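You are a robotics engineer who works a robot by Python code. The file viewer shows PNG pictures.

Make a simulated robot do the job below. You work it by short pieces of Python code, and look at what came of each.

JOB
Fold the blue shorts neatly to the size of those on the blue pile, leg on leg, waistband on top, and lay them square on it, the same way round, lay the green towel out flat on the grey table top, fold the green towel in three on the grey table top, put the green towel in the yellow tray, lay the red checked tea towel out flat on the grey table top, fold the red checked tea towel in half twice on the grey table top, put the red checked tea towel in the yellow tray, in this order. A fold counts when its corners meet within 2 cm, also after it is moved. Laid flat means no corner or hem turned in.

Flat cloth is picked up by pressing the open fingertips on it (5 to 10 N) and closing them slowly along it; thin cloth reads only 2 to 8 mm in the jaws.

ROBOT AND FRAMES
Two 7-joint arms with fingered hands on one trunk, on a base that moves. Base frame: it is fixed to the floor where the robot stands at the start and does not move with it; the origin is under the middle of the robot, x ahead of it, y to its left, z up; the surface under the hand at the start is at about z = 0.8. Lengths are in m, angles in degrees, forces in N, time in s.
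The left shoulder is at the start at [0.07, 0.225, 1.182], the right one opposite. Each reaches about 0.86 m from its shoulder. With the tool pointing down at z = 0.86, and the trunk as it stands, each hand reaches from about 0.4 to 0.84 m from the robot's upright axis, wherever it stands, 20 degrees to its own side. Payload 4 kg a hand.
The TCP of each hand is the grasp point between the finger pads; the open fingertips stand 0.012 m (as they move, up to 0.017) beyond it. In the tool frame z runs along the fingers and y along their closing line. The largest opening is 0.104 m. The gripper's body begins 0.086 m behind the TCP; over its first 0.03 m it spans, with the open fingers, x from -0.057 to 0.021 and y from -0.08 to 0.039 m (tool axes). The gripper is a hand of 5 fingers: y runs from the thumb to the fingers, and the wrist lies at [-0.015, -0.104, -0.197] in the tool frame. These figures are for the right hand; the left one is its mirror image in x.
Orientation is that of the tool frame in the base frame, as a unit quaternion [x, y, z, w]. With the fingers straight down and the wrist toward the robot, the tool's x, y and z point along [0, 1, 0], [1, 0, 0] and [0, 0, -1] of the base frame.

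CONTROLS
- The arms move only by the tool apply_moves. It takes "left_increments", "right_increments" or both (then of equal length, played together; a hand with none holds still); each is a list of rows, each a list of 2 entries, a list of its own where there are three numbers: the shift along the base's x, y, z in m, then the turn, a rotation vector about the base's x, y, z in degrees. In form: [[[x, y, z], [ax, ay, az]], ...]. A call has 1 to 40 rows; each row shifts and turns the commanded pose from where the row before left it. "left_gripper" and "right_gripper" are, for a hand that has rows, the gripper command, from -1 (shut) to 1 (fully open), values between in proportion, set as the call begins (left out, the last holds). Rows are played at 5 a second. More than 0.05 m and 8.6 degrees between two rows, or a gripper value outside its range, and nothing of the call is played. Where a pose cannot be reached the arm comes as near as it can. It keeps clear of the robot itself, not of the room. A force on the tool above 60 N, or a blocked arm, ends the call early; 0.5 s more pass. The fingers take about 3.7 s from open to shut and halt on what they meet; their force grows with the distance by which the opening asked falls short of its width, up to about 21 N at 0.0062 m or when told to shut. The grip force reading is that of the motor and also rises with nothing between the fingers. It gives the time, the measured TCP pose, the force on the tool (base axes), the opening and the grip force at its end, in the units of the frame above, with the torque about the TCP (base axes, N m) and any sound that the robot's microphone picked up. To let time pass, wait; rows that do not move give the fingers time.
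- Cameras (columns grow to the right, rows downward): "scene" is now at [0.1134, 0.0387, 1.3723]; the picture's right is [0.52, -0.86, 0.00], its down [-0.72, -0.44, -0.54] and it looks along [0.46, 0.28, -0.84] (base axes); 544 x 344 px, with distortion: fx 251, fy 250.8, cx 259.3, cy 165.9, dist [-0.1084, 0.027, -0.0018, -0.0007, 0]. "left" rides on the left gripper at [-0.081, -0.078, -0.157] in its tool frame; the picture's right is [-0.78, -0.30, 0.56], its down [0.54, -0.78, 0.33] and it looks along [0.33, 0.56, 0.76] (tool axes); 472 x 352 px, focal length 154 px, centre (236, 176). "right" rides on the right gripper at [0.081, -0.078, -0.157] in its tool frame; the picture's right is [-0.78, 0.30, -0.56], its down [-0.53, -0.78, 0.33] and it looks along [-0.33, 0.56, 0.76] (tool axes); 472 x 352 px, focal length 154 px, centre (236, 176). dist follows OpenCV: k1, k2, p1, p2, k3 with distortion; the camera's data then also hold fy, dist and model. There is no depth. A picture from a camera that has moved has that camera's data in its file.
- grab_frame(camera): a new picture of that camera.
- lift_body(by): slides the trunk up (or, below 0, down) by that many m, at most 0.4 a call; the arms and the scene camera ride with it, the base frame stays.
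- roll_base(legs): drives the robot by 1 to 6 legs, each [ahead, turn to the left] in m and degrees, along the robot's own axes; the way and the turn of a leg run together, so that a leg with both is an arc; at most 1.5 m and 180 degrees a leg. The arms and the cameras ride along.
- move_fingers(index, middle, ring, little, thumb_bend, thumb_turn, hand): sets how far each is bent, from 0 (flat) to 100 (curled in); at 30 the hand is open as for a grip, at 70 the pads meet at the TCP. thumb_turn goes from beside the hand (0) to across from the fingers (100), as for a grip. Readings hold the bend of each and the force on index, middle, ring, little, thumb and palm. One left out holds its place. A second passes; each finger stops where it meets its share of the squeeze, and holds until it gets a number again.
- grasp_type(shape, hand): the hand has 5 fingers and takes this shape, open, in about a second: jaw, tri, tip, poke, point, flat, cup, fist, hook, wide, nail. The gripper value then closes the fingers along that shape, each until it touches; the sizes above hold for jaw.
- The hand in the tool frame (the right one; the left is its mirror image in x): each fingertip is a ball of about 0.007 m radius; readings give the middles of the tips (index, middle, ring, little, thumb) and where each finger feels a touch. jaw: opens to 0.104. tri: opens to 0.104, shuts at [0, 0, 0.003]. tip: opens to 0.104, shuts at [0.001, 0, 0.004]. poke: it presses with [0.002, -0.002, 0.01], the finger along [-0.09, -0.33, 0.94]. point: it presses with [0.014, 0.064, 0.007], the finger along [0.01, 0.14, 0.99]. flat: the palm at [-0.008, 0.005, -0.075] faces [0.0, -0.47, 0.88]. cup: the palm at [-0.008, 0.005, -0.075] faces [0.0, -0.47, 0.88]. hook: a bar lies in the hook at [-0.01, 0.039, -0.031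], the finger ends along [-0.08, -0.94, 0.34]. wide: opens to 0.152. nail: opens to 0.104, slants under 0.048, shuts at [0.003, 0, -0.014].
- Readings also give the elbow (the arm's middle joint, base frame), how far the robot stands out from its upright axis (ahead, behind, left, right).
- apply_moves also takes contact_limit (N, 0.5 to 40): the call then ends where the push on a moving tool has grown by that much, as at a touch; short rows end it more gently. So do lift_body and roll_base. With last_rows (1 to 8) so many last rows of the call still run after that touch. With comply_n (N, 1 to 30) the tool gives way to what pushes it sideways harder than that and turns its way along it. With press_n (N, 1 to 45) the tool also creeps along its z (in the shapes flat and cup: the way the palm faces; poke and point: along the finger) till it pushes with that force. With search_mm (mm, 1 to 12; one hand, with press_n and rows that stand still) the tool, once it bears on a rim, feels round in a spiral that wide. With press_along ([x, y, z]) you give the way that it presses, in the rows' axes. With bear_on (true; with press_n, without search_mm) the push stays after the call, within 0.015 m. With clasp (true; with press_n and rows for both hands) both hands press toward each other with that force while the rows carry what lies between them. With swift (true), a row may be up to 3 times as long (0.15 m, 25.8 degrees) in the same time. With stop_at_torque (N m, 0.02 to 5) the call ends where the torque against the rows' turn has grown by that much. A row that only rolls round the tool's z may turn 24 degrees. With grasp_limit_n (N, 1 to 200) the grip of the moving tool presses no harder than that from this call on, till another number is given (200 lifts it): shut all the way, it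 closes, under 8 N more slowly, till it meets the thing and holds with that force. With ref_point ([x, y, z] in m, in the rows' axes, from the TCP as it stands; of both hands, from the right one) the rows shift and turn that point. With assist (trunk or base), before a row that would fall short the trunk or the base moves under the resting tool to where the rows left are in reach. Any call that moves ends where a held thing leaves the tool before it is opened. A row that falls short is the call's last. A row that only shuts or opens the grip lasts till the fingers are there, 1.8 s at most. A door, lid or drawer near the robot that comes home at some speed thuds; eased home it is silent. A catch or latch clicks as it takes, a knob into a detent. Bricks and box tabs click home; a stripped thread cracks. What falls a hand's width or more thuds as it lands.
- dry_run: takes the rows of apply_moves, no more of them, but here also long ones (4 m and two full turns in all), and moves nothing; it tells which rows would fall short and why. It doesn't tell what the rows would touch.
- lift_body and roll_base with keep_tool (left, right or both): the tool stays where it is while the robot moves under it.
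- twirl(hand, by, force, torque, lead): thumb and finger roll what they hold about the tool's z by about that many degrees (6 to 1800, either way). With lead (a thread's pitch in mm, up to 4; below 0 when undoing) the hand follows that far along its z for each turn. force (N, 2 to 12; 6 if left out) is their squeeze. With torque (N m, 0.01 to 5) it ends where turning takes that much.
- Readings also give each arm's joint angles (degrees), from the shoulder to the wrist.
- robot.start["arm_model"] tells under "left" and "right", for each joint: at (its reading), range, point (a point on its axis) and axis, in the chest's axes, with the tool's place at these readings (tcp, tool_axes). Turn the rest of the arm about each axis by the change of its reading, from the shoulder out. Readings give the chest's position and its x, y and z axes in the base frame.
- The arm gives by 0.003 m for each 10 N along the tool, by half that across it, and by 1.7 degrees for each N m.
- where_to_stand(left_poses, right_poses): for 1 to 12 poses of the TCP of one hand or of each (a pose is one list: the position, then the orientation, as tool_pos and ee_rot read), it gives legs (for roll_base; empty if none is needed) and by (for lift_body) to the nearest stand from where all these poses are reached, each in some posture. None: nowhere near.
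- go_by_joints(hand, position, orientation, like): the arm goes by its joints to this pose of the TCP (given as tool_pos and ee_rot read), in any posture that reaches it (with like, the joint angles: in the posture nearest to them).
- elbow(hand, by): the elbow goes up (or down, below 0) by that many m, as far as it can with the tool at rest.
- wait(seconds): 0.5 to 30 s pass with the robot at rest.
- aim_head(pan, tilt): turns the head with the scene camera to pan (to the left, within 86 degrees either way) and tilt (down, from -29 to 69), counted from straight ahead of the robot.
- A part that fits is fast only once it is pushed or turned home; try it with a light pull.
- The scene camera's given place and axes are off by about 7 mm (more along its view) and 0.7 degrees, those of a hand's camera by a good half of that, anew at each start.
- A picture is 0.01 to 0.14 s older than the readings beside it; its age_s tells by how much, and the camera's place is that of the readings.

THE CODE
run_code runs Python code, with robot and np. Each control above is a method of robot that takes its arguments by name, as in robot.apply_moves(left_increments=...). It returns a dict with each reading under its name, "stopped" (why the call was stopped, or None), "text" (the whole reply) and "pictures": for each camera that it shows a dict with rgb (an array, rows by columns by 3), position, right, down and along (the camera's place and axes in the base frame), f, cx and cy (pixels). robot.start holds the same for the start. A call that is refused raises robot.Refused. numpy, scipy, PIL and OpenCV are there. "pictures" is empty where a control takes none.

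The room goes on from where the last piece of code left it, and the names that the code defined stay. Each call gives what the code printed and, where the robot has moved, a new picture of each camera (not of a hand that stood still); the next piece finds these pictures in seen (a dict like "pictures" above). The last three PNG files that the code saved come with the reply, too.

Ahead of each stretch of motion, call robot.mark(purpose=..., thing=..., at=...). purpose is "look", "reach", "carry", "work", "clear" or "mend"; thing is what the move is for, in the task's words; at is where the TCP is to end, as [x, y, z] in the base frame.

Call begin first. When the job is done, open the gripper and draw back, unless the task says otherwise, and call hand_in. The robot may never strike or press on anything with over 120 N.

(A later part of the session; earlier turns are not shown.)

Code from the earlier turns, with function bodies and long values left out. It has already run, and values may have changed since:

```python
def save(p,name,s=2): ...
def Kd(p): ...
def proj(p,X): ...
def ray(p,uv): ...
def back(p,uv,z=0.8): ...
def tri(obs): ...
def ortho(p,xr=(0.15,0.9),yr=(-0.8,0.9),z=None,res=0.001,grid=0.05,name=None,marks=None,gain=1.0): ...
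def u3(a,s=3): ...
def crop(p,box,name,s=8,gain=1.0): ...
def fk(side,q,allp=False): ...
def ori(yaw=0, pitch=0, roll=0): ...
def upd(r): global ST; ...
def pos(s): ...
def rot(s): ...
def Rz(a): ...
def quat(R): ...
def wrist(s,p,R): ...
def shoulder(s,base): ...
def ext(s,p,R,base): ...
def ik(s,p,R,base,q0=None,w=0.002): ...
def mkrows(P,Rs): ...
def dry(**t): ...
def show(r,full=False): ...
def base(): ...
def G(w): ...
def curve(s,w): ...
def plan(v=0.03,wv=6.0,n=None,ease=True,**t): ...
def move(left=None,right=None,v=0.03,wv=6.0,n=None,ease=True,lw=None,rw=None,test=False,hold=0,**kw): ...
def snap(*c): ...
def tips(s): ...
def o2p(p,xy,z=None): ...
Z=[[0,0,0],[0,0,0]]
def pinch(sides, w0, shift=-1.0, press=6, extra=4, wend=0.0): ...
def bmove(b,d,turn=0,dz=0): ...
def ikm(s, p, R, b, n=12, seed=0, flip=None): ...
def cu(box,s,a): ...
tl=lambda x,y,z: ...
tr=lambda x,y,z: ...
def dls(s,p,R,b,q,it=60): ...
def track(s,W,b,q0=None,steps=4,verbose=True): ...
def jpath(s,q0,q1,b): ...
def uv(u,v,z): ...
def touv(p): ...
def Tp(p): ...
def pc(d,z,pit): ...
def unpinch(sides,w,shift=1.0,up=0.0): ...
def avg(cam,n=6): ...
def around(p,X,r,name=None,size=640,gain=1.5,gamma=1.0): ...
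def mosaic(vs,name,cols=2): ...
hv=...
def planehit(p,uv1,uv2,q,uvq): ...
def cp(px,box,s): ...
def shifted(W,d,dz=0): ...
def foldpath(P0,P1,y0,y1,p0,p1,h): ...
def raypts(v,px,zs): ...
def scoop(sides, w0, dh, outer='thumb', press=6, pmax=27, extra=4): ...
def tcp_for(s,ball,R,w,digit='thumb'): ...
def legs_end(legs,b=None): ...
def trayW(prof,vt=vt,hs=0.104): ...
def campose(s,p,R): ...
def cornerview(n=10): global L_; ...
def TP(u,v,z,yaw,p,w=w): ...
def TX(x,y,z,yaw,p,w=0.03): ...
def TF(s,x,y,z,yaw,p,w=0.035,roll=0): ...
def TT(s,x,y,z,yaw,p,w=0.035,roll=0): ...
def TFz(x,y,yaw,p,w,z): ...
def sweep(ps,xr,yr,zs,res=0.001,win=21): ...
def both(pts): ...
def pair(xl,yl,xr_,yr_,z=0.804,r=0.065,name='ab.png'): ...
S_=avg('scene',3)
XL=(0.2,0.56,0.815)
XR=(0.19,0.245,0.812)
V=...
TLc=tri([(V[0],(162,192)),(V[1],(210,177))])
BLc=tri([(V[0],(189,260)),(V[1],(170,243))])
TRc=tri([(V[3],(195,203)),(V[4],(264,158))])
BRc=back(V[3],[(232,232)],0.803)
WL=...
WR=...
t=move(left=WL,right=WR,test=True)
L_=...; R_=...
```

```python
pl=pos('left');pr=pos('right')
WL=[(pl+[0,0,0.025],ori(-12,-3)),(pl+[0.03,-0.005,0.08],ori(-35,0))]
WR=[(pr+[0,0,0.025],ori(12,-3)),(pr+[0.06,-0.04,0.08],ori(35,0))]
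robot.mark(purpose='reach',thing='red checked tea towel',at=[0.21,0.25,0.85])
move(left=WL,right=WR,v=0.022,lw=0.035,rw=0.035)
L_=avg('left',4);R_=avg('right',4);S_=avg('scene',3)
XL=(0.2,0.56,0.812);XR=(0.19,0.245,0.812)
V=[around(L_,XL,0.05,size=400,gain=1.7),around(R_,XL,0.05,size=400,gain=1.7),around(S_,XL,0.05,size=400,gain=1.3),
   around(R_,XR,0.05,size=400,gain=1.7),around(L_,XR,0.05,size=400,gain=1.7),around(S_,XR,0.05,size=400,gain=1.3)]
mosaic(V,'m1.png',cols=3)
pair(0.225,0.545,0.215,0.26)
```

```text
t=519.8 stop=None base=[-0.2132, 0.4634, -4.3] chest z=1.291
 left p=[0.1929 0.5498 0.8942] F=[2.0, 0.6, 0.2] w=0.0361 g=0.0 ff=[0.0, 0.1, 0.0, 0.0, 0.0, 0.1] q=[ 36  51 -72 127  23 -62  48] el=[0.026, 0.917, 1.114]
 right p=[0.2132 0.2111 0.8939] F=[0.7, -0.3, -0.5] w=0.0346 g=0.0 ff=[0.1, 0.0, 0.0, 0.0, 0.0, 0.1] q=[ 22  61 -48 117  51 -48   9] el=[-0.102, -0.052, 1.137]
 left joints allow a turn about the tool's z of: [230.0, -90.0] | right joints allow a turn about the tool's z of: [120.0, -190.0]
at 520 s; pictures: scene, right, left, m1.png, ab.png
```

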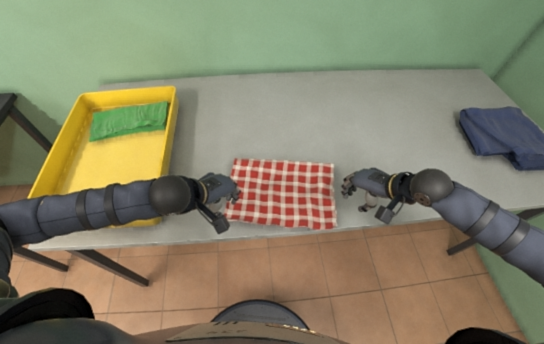

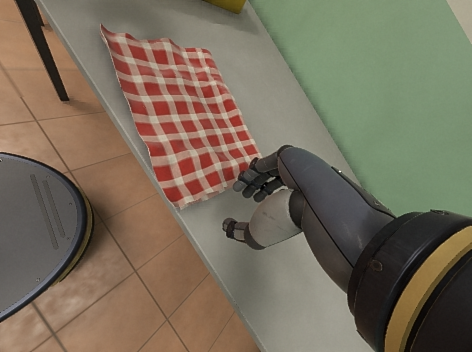

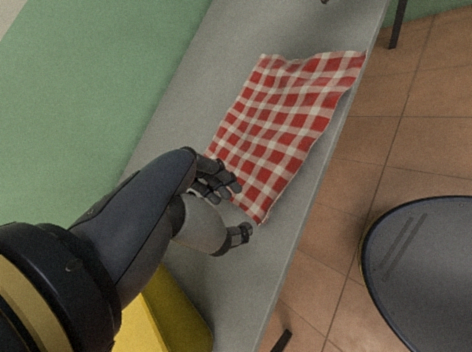

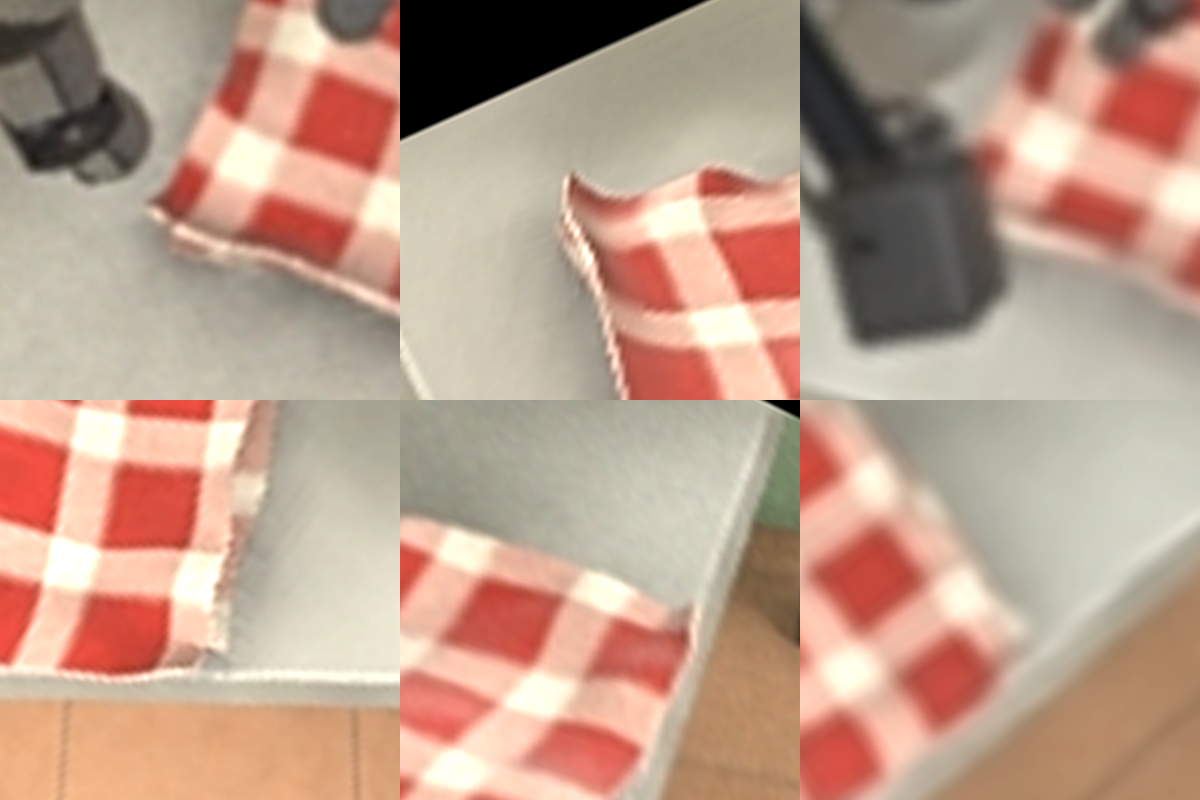

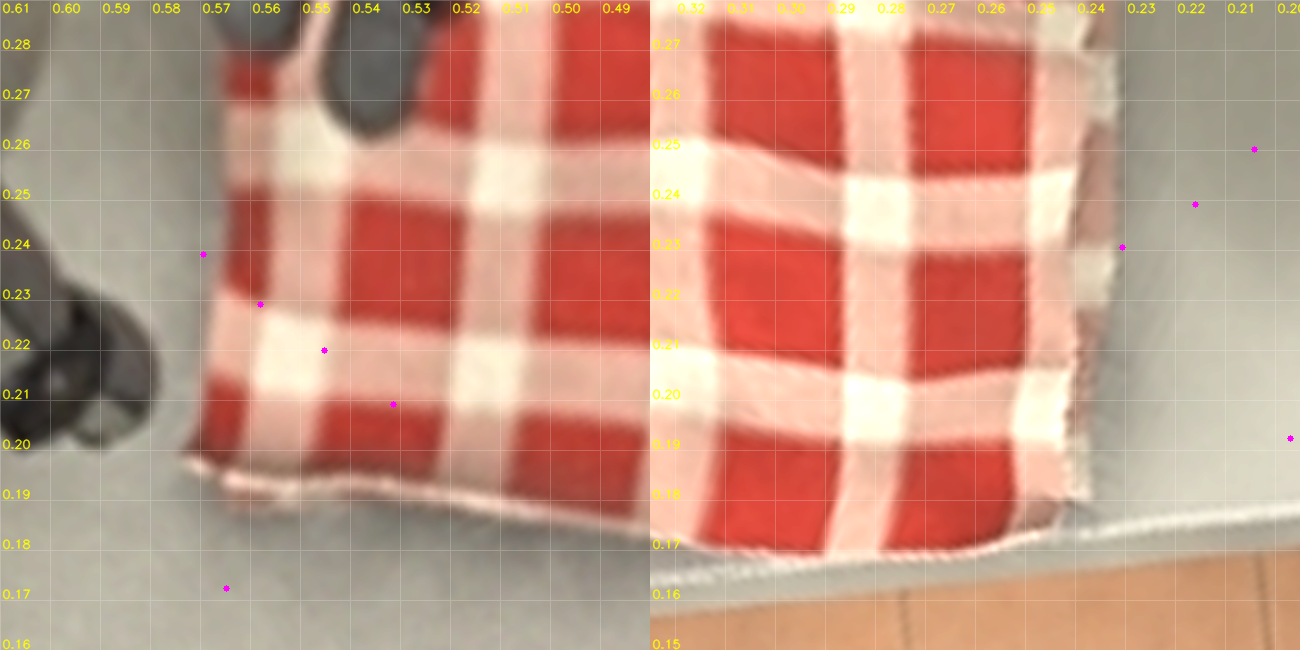

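```python
b=base()
ortho(S_,name='o2.png',xr=(0.1,0.55),yr=(0.15,0.65),z=0.806,res=0.0005,grid=0.05)
def fold2(PLs,PRs,ELs,ERs,pe=30):
    WL=[];WR=[]
    for f,h,g in [(0,0,0),(0.07,0.05,0.08),(0.3,0.10,0.3),(0.6,0.10,0.6),(0.88,0.04,0.92),(1,0,1)]:
        WL.append((np.array(PLs)+(np.array(ELs)-PLs)*f+[0,0,h],ori(-93.5,pe*g)))
        WR.append((np.array(PRs)+(np.array(ERs)-PRs)*f+[0,0,h],ori(86.5,-pe*g)))
    return WL,WR
WL,WR=fold2(np.array([0.2,0.25,0.813]),np.array([0.378,0.24,0.813]),[0.215,0.54,0.832],[0.393,0.525,0.832])
for d,tn,dz in [(0.11,0,-0.03),(0.12,0,0)]:
    bb=bmove(b,d,tn,dz); print(np.round(bb,3))
    track('left',[((0.25,0.4,0.89),ori(-70,0))]+WL,bb,steps=6)
    track('right',[((0.36,0.22,0.89),ori(65,0))]+WR,bb,steps=6)
```

```text
[-0.104  0.455 -4.3    1.261]
   left [0.25 0.4  0.89] [ 48  31 -81 122  39 -61  23] err 0.000/0.000 ext 0.35 elbow [0.21 0.81 1.07]
   left [0.2  0.25 0.81] [ 47   5 -91  92  47 -50   0] err 0.000/0.000 ext 0.47 elbow [0.23 0.66 1.04]
   left [0.2  0.27 0.86] [ 49  10 -87 103  49 -55   2] err 0.000/0.000 ext 0.43 elbow [0.24 0.69 1.05]
   left [0.2  0.34 0.92] [ 50  25 -82 119  54 -52   0] err 0.000/0.000 ext 0.36 elbow [0.23 0.78 1.07]
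   left [0.21 0.42 0.92] [ 47  47 -81 127  69 -35 -20] err 0.000/0.000 ext 0.32 elbow [0.18 0.89 1.1 ]
   left [0.21 0.51 0.87] [ 30  60 -73 117 117 -28 -82] err 0.000/0.000 ext 0.37 elbow [0.1  0.94 1.11]
   left [0.22 0.54 0.83] [ 16  59 -60 108 127 -37 -99] err 0.000/0.000 ext 0.41 elbow [0.06 0.94 1.09]
   right [0.36 0.22 0.89] [ 38  54 -53 103  83 -57 -37] err 0.000/0.000 ext 0.43 elbow [ 0.07 -0.04  1.11]
   right [0.38 0.24 0.81] [ 40  41 -57  81  90 -64 -70] err 0.000/0.000 ext 0.51 elbow [0.11 0.01 1.07]
   right [0.38 0.26 0.86] [ 45  42 -58  89  87 -68 -59] err 0.000/0.000 ext 0.48 elbow [0.12 0.   1.09]
   right [0.38 0.33 0.92] [ 54  34 -63  95  79 -75 -40] err 0.000/0.000 ext 0.46 elbow [0.17 0.04 1.1 ]
   right [0.39 0.41 0.92] [ 62  19 -72  88  72 -80 -28] err 0.000/0.000 ext 0.49 elbow [0.23 0.12 1.12]
   right [0.39 0.49 0.87] [ 64   0 -82  68  67 -79 -25] err 0.000/0.000 ext 0.55 elbow [0.25 0.22 1.12]
   right [0.39 0.52 0.83] [ 62  -9 -85  54  66 -75 -27] err 0.000/0.000 ext 0.59 elbow [0.24 0.28 1.11]
[-0.094  0.454 -4.3    1.291]
   left [0.25 0.4  0.89] [ 44  32 -84 120  34 -58  23] err 0.000/0.000 ext 0.36 elbow [0.21 0.81 1.08]
   left [0.2  0.25 0.81] [ 45   4 -94  89  45 -47   0] err 0.000/0.000 ext 0.48 elbow [0.23 0.66 1.06]
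   left [0.2  0.27 0.86] [ 46  10 -89 101  46 -52   1] err 0.000/0.000 ext 0.44 elbow [0.23 0.69 1.07]
   left [0.2  0.34 0.92] [ 47  25 -85 118  50 -49  -1] err 0.000/0.000 ext 0.37 elbow [0.23 0.78 1.08]
   left [0.21 0.42 0.92] [ 46  47 -86 125  66 -31 -20] err 0.000/0.000 ext 0.33 elbow [0.18 0.89 1.12]
   left [0.21 0.51 0.87] [ 28  58 -75 113 121 -27 -89] err 0.000/0.000 ext 0.38 elbow [0.11 0.94 1.13]
   left [0.22 0.54 0.83] [  13   57  -61  104  128  -37 -104] err 0.000/0.000 ext 0.42 elbow [0.07 0.93 1.1 ]
   right [0.36 0.22 0.89] [ 35  54 -54 102  81 -53 -39] err 0.000/0.000 ext 0.44 elbow [ 0.07 -0.04  1.13]
   right [0.38 0.24 0.81] [ 38  40 -58  79  90 -61 -72] err 0.000/0.000 ext 0.52 elbow [0.11 0.01 1.09]
   right [0.38 0.26 0.86] [ 42  42 -59  88  86 -65 -61] err 0.000/0.000 ext 0.49 elbow [0.12 0.   1.11]
   right [0.38 0.33 0.92] [ 51  35 -64  95  77 -72 -41] err 0.000/0.000 ext 0.46 elbow [0.17 0.04 1.12]
   right [0.39 0.41 0.92] [ 58  19 -72  88  69 -78 -28] err 0.000/0.000 ext 0.49 elbow [0.23 0.11 1.13]
   right [0.39 0.49 0.87] [ 60   0 -82  67  63 -77 -25] err 0.000/0.000 ext 0.56 elbow [0.25 0.22 1.13]
   right [0.39 0.52 0.83] [ 58 -10 -85  52  62 -73 -28] err 0.000/0.000 ext 0.59 elbow [0.24 0.28 1.12]
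at 520 s; pictures: o2.png
```

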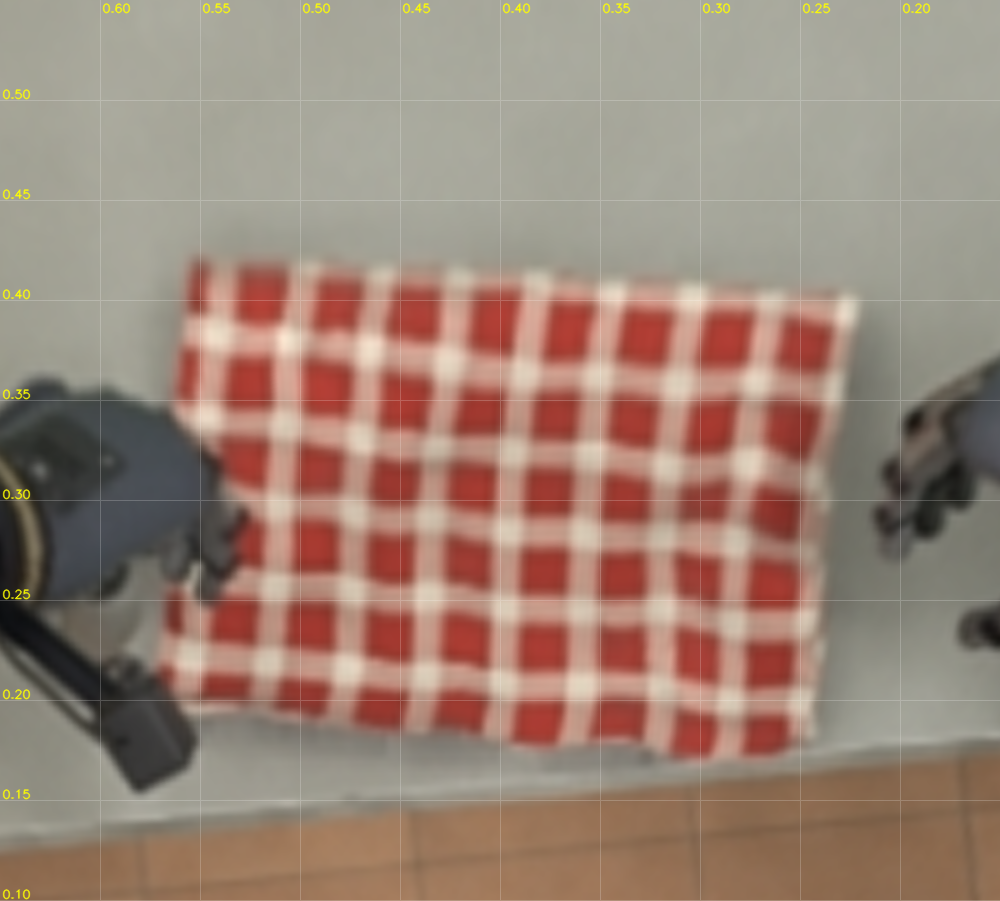

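```python
robot.mark(purpose='reach',thing='red checked tea towel',at=[0.2,0.25,0.85])
show(robot.roll_base(legs=[[0.12,0]]))
WL=[((0.25,0.39,0.89),ori(-68,0)),((0.201,0.25,0.852),ori(-93.5,0.3))]
WR=[((0.365,0.21,0.885),ori(65,0)),((0.375,0.24,0.852),ori(86.5,0.3))]
t=move(left=WL,right=WR,test=True)
if 'every row' in t:
    move(left=WL,right=WR,v=0.028,wv=6)
    L_=avg('left',4);R_=avg('right',4);S_=avg('scene',2)
    pair(0.21,0.255,0.37,0.25,r=0.06)
    print(np.round(tips('left'),4));print(np.round(tips('right'),4))
    hv(0.07)
```

```text
t=521.5 stop=None base=[-0.0952, 0.455, -4.1] chest z=1.291
 left p=[0.3134 0.5397 0.8932] F=[0.6, -0.2, -0.8] w=0.0361 g=0.1 ff=[0.1, 0.1, 0.0, 0.0, 0.1, 0.0] q=[ 36  51 -72 127  22 -62  48] el=[0.146, 0.908, 1.113]
 right p=[0.3332 0.2018 0.893 ] F=[-0.4, 1.4, -0.1] w=0.0346 g=0.0 ff=[0.0, 0.0, 0.0, 0.1, 0.1, 0.0] q=[ 22  61 -48 117  51 -48   9] el=[0.016, -0.06, 1.137]
13 rows: every row is in reach
t=524.7 stop=None base=[-0.0952, 0.455, -4.1] chest z=1.292
 left p=[0.1999 0.2494 0.8532] F=[1.2, 1.4, 1.6] w=0.0361 g=0.1 ff=[0.0, 0.0, 0.0, 0.0, 0.0, 0.1] q=[ 49   5 -93  95  46 -51   4] el=[0.24, 0.663, 1.073]
 right p=[0.3738 0.2402 0.8528] F=[0.0, 0.4, -0.5] w=0.0346 g=0.0 ff=[0.0, 0.0, 0.1, 0.0, 0.0, 0.0] q=[ 39  44 -56  86  90 -64 -68] el=[0.108, -0.001, 1.103]
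 left joints allow a turn about the tool's z of: [80.0, -70.0] | right joints allow a turn about the tool's z of: [120.0, -130.0]
[[0.1925 0.2259 0.849 ]
 [0.21   0.2238 0.8492]
 [0.2258 0.2225 0.8537]
 [0.2406 0.2202 0.8655]
 [0.2022 0.2747 0.8503]]
[[0.3694 0.2661 0.8499]
 [0.3861 0.2636 0.8495]
 [0.4024 0.2648 0.8521]
 [0.4178 0.2651 0.8643]
 [0.3719 0.2152 0.8497]]
at 525 s; pictures: scene, right, left, ab.png, m1.png
```

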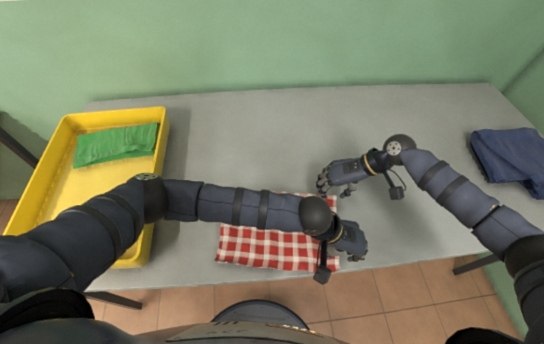

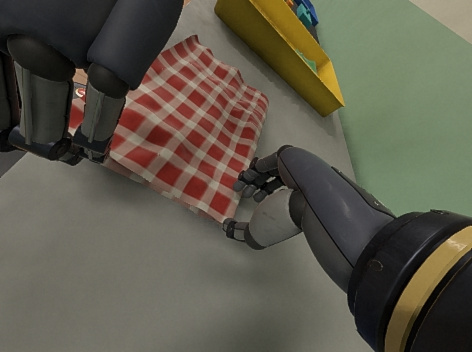

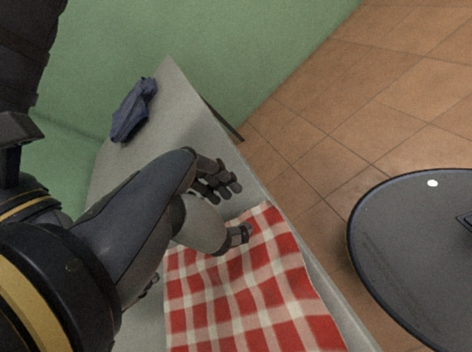

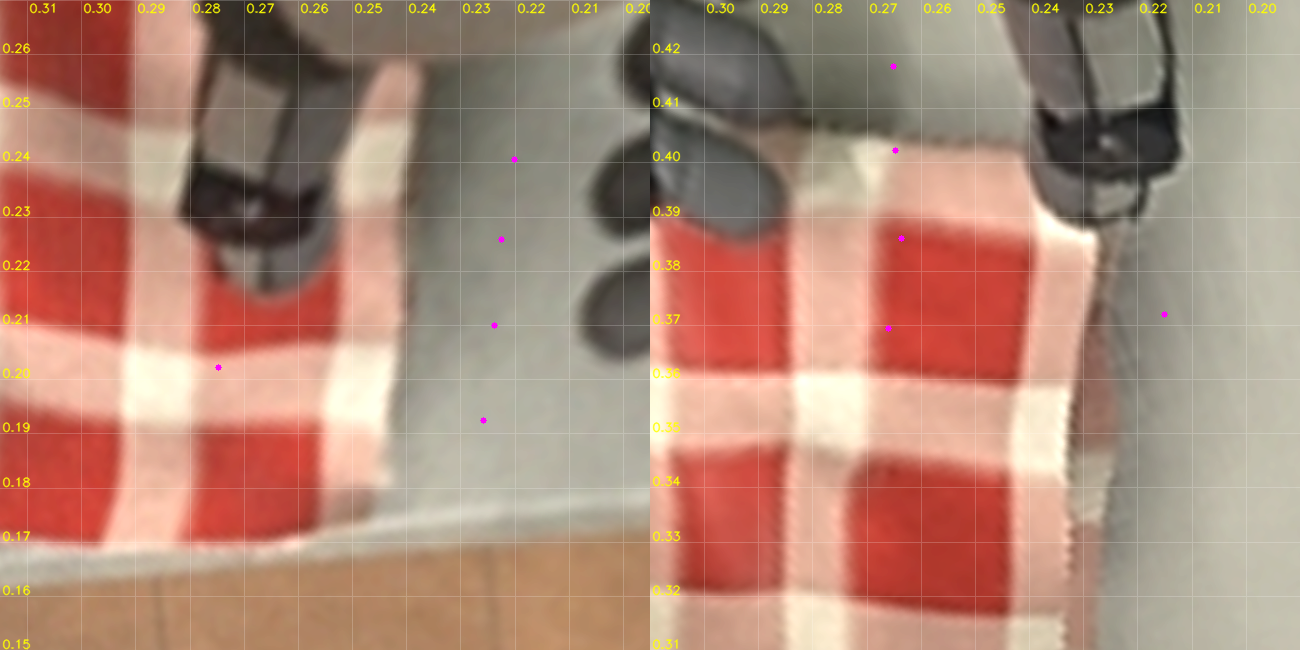

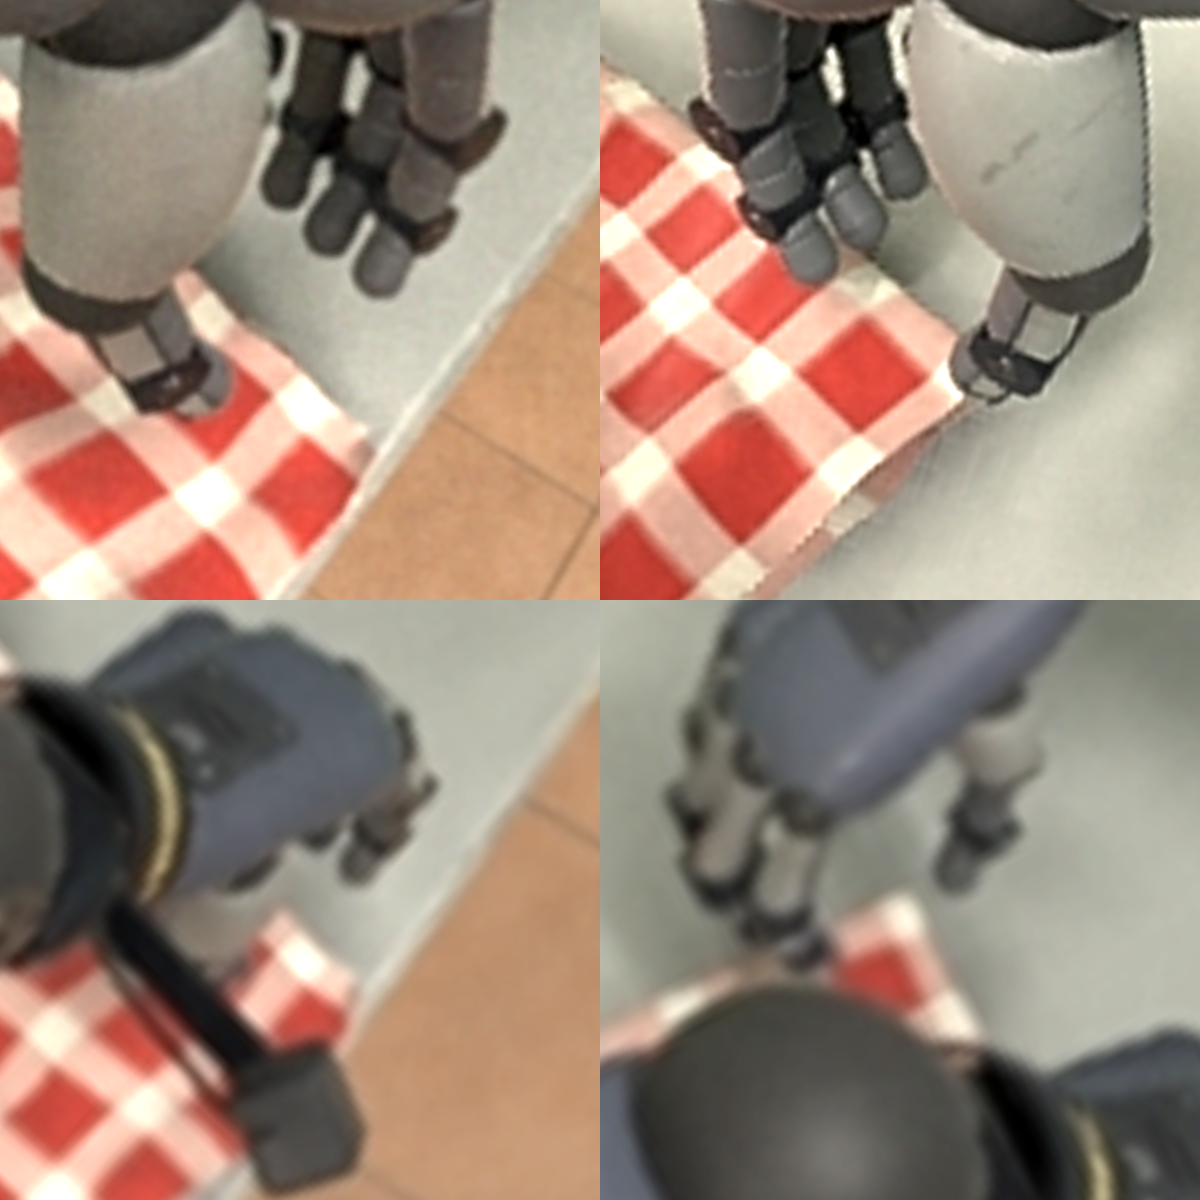

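```python
pl=pos('left');pr=pos('right')
TL=np.array([pl[0]-0.002,pl[1]+0.0045,0.8145]);TR=np.array([pr[0]+0.004,pr[1]-0.001,0.8145])
robot.mark(purpose='reach',thing='red checked tea towel',at=np.round(TL,3).tolist())
move(left=[(TL,ori(-93.5,-1.5))],right=[(TR,ori(86.5,2.0))],v=0.009)
show(robot.apply_moves(left_increments=[Z]*4,right_increments=[Z]*4,press_n=9))
print(np.round(tips('left'),4));print(np.round(tips('right'),4))
robot.mark(purpose='work',thing='red checked tea towel',at=np.round(TL,3).tolist())
pinch(['left','right'],0.035,shift={'left':-1.0,'right':1.0},press=9)
hv(0.05)
```

```text
t=526.5 stop=None base=[-0.0952, 0.455, -4.1] chest z=1.292
 left p=[0.1978 0.2546 0.8143] F=[1.8, -0.3, 0.8] w=0.0361 g=0.1 ff=[0.0, 0.0, 0.0, 0.0, 0.0, 0.0] q=[ 46   4 -95  90  45 -48   1] el=[0.229, 0.66, 1.061]
 right p=[0.3782 0.2393 0.8151] F=[0.3, 0.4, 0.5] w=0.0346 g=0.0 ff=[0.0, 0.1, 0.0, 0.0, 0.0, 0.0] q=[ 36  40 -56  78  92 -62 -75] el=[0.108, 0.014, 1.087]
 left joints allow a turn about the tool's z of: [70.0, -70.0] | right joints allow a turn about the tool's z of: [130.0, -130.0]
t=527.8 stop=None base=[-0.0952, 0.455, -4.1] chest z=1.292
 left p=[0.1975 0.2537 0.8124] F=[0.3, 0.9, 10.8] w=0.0359 g=0.0 ff=[2.1, 0.1, 0.0, 0.0, 0.0, 0.0] q=[ 46   4 -95  89  46 -48   1] el=[0.228, 0.658, 1.061]
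 right p=[0.3781 0.2396 0.8118] F=[0.3, 0.6, 6.9] w=0.0356 g=0.0 ff=[0.0, 0.1, 0.0, 0.0, 5.2, 0.0] q=[ 36  40 -56  78  91 -62 -75] el=[0.108, 0.015, 1.086]
 left joints allow a turn about the tool's z of: [70.0, -70.0] | right joints allow a turn about the tool's z of: [120.0, -120.0]
[[0.1901 0.2303 0.8076]
 [0.2076 0.2282 0.8077]
 [0.2234 0.2268 0.8122]
 [0.2382 0.2242 0.824 ]
 [0.1998 0.2792 0.8105]]
[[0.3737 0.2656 0.8094]
 [0.3926 0.2646 0.8088]
 [0.4067 0.2642 0.8119]
 [0.422  0.2643 0.8242]
 [0.3763 0.2147 0.8081]]
t=530.3 stop=None base=[-0.0952, 0.455, -4.1] chest z=1.292
 left p=[0.1983 0.2676 0.8123] F=[1.6, 0.0, 8.9] w=0.0000 g=21.0 ff=[0.0, 0.0, 0.0, 0.0, 0.1, 0.0] q=[ 46   6 -95  92  45 -48   1] el=[0.228, 0.673, 1.06]
 right p=[0.3788 0.2541 0.8124] F=[-2.4, -0.1, 8.6] w=0.0000 g=20.6 ff=[0.1, 0.1, 0.0, 0.0, 0.1, 0.1] q=[ 36  39 -56  78  90 -62 -73] el=[0.112, 0.021, 1.083]
 left joints allow a turn about the tool's z of: [80.0, -80.0] | right joints allow a turn about the tool's z of: [120.0, -130.0]
at 530 s; pictures: scene, right, left, m1.png
```

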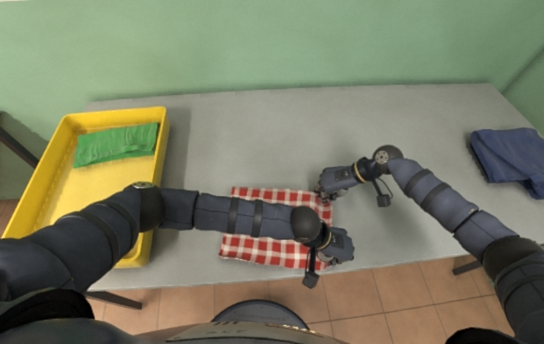

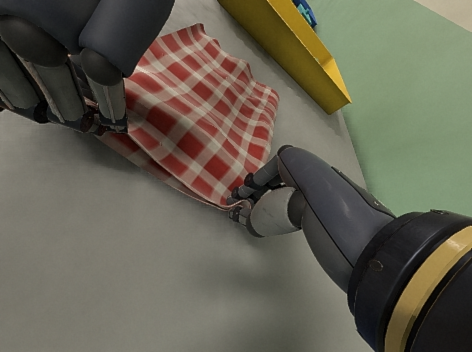

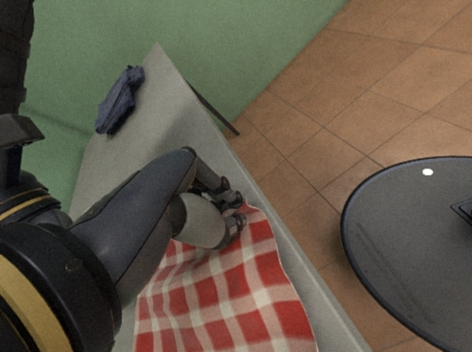

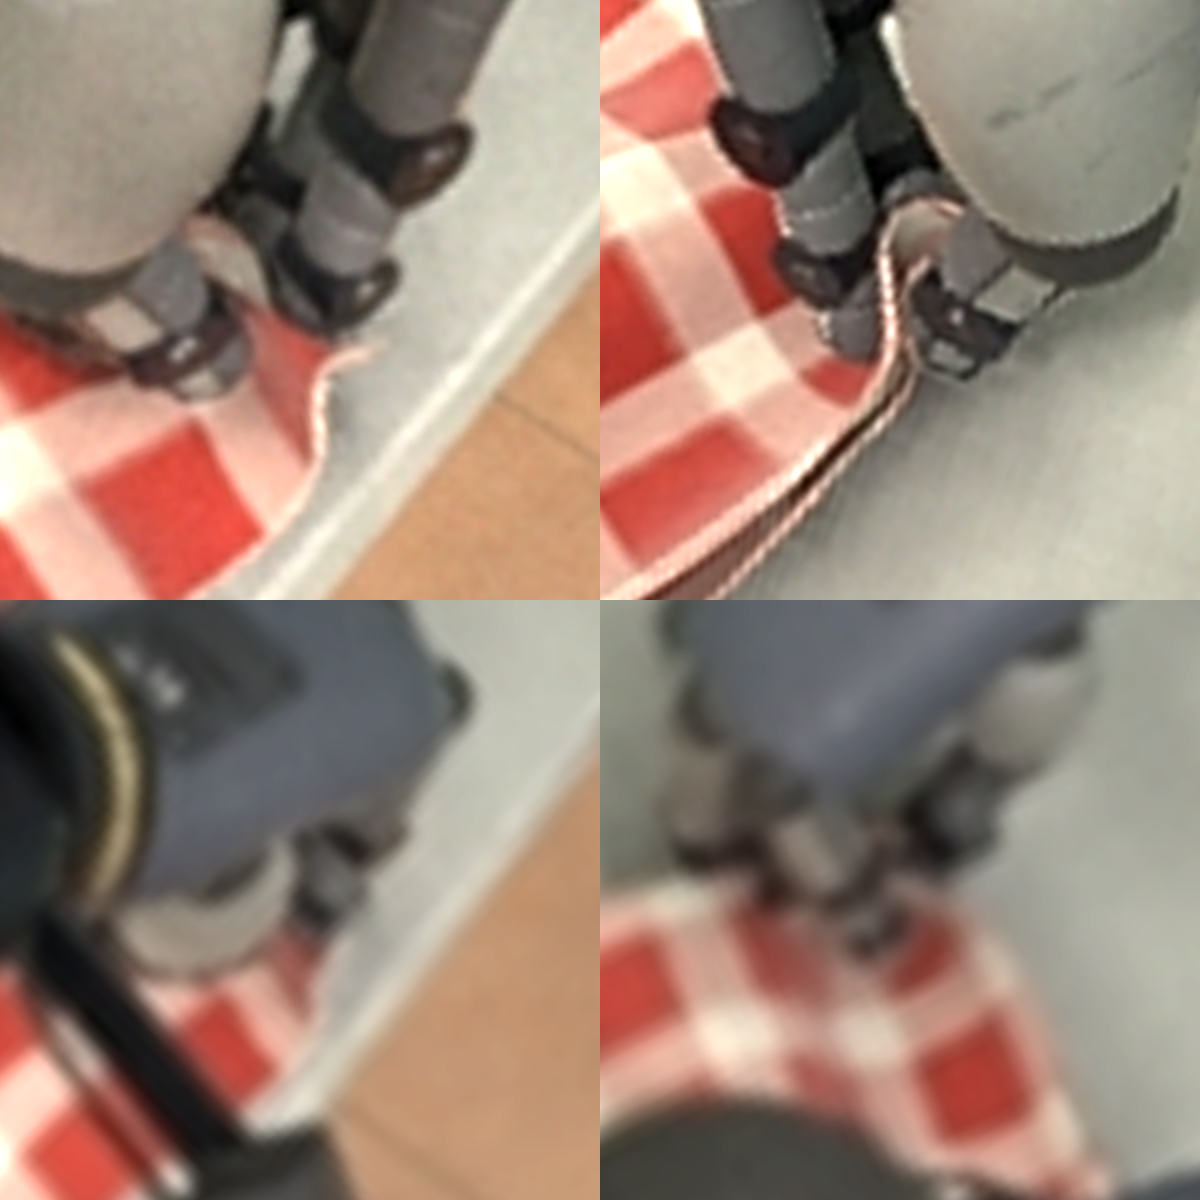

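```python
pl=pos('left');pr=pos('right'); PL0,PR0=pl.copy(),pr.copy()
robot.mark(purpose='work',thing='red checked tea towel',at=[0.215,0.54,0.832])
move(left=[(pl+[0,0.002,0.015],None),(pl+[0.001,0.012,0.04],ori(-93.5,1))],right=[(pr+[0,0.002,0.015],None),(pr+[0.001,0.012,0.04],ori(86.5,0))],v=0.012,hold=1)
L_=avg('left',4);R_=avg('right',4);S_=avg('scene',3)
V=[around(L_,pos('left'),0.06,size=600,gain=1.8),around(R_,pos('right'),0.06,size=600,gain=1.8),around(R_,pos('left')+[0.02,0,-0.02],0.08,size=600,gain=1.8),around(S_,pos('left'),0.08,size=600,gain=1.3)]
mosaic(V,'m1.png')
```

```text
t=532.3 stop=None base=[-0.0952, 0.455, -4.1] chest z=1.292
 left p=[0.2    0.2812 0.8467] F=[1.8, -0.6, -0.5] w=0.0000 g=20.7 ff=[0.1, 0.0, 0.1, 0.0, 0.1, 0.1] q=[ 48  10 -93 100  45 -50   3] el=[0.236, 0.6959, 1.069]
 right p=[0.3793 0.2659 0.8468] F=[0.2, 0.4, -0.7] w=0.0000 g=21.5 ff=[0.0, 0.1, 0.0, 0.0, 0.1, 0.0] q=[ 39  40 -56  85  87 -64 -65] el=[0.119, 0.015, 1.094]
 left joints allow a turn about the tool's z of: [100.0, -80.0] | right joints allow a turn about the tool's z of: [130.0, -130.0]
at 532 s; pictures: scene, right, left, m1.png
```

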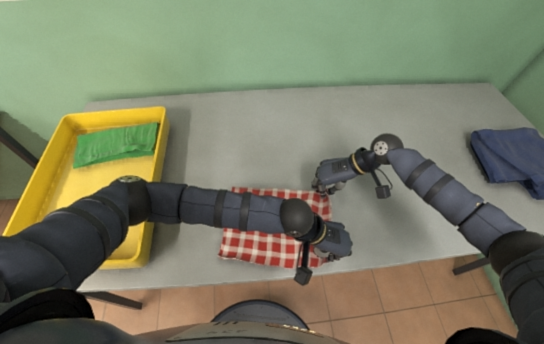

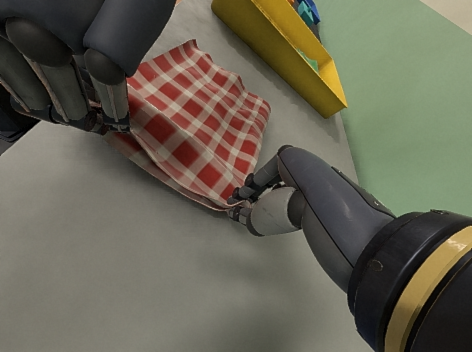

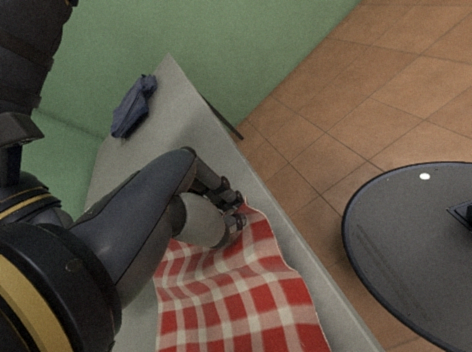

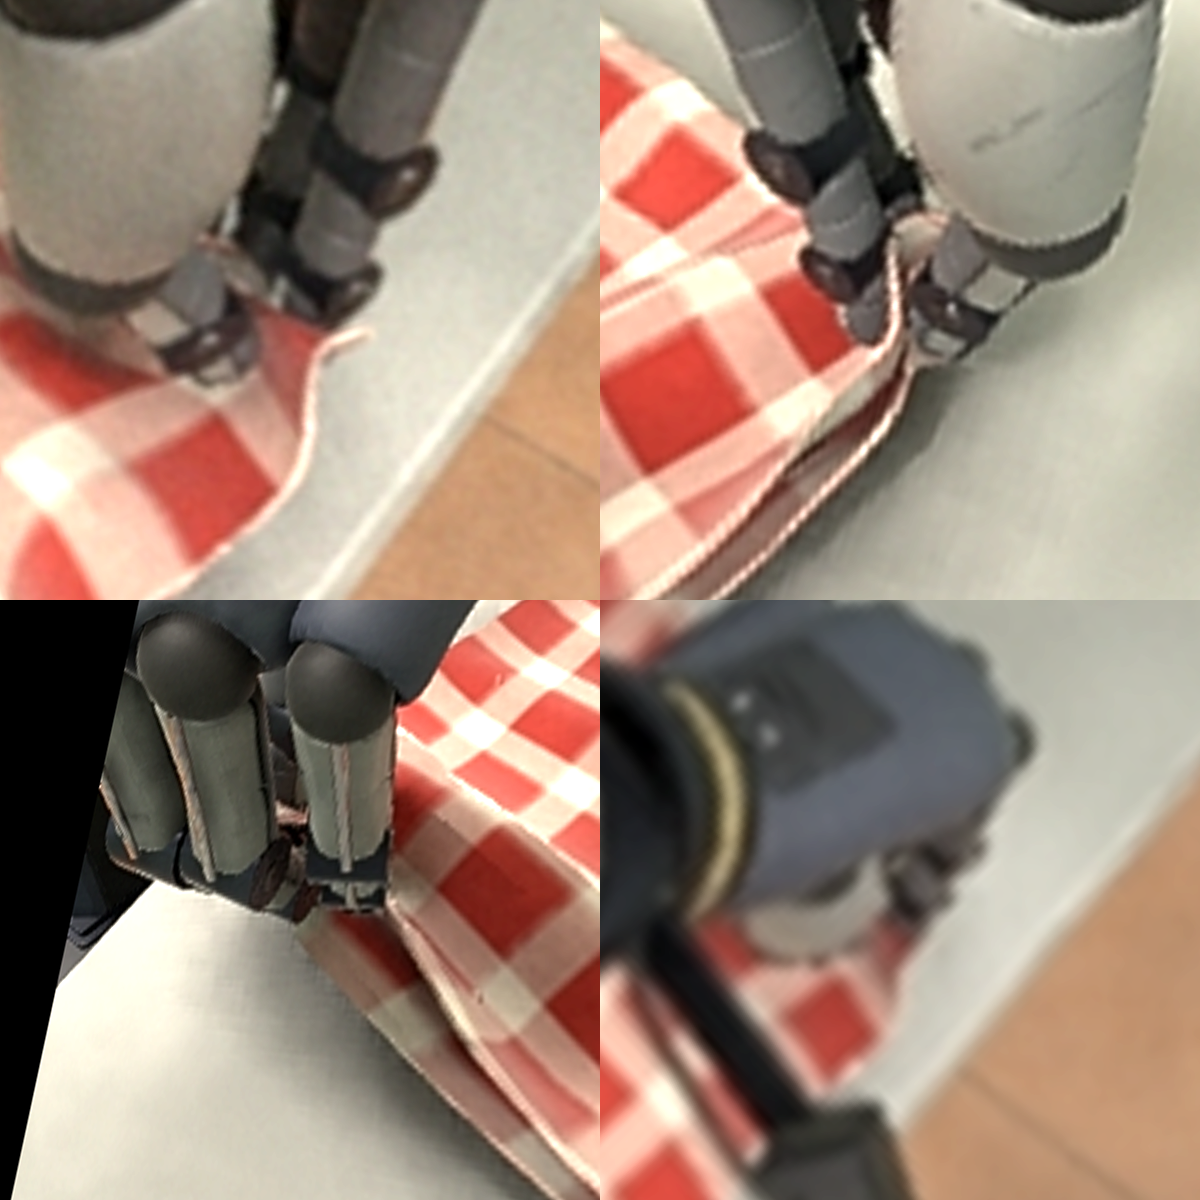

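```python
for X in [(0.181,0.24,0.803),(0.181,0.255,0.803),(0.181,0.27,0.803),(0.22,0.24,0.803),(0.22,0.26,0.803)]:
    print(X,proj(V[0],np.array(X)).round(),proj(V[2],np.array(X)).round(),proj(V[3],np.array(X)).round())
for z in (0.803,0.82,0.835): print(z,back(V[2],[(300,335),(400,460),(560,595)],z).round(3))
print(proj(V[2],tips('left')).round())
```

```text
(0.181, 0.24, 0.803) [[468. 346.]] [[104. 364.]] [[448. 300.]]
(0.181, 0.255, 0.803) [[431. 385.]] [[141. 330.]] [[412. 336.]]
(0.181, 0.27, 0.803) [[392. 425.]] [[177. 297.]] [[375. 371.]]
(0.22, 0.24, 0.803) [[348. 263.]] [[202. 446.]] [[350. 212.]]
(0.22, 0.26, 0.803) [[297. 309.]] [[251. 394.]] [[301. 258.]]
0.803 [[0.218 0.284 0.803]
 [0.264 0.271 0.803]
 [0.314 0.267 0.803]]
0.82 [[0.225 0.276 0.82 ]
 [0.266 0.264 0.82 ]
 [0.312 0.261 0.82 ]]
0.835 [[0.23  0.269 0.835]
 [0.268 0.258 0.835]
 [0.311 0.256 0.835]]
[[221. 214.]
 [271. 254.]
 [320. 275.]
 [369. 289.]
 [284. 197.]]
at 532 s; pictures: none, as the robot has not moved
```

```python
d2=np.array([0.184,-0.0145,0])
def both2(pts):
    return dict(left=[(np.array(p[:3]),ori(-93.5,p[3])) for p in pts],right=[(np.array(p[:3])+d2,ori(86.5,-p[3])) for p in pts])
pts=[(0.201,0.33,0.885,4),(0.205,0.40,0.902,11),(0.209,0.47,0.889,21)]
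t=move(**both2(pts+[(0.212,0.515,0.86,28),(0.213,0.545,0.833,31),(0.205,0.58,0.845,28)]),test=True)
if 'every row' in t:
    move(**both2(pts),v=0.018,wv=4)
    L_=avg('left',4);R_=avg('right',4);S_=avg('scene',3)
    V=[around(L_,pos('left')+[0,0,-0.03],0.12,size=600,gain=1.8),around(R_,pos('right')+[0,0,-0.03],0.12,size=600,gain=1.8),around(R_,pos('left')+[0.04,0,-0.03],0.10,size=600,gain=1.8),around(S_,pos('left')+[0.05,0,-0.05],0.17,size=600,gain=1.3)]
    mosaic(V,'m1.png')
    pair(0.22,0.53,0.39,0.52,r=0.07)
```

```text
14 rows: every row is in reach
t=535.6 stop=None base=[-0.0952, 0.455, -4.1] chest z=1.291
 left p=[0.2086 0.4696 0.8894] F=[-0.6, -1.6, 1.9] w=0.0000 g=21.4 ff=[0.0, 0.0, 0.0, 0.1, 0.1, 0.0] q=[  54   53 -102  120   91  -15  -48] el=[0.179, 0.915, 1.162]
 right p=[0.3935 0.4552 0.8894] F=[1.2, 1.6, -0.5] w=0.0000 g=21.1 ff=[0.0, 0.1, 0.0, 0.0, 0.1, 0.0] q=[ 55   9 -72  78  61 -79 -29] el=[0.229, 0.173, 1.108]
 left joints allow a turn about the tool's z of: [240.0, 0.0] | right joints allow a turn about the tool's z of: [120.0, -60.0]
at 536 s; pictures: scene, right, left, m1.png, ab.png
```

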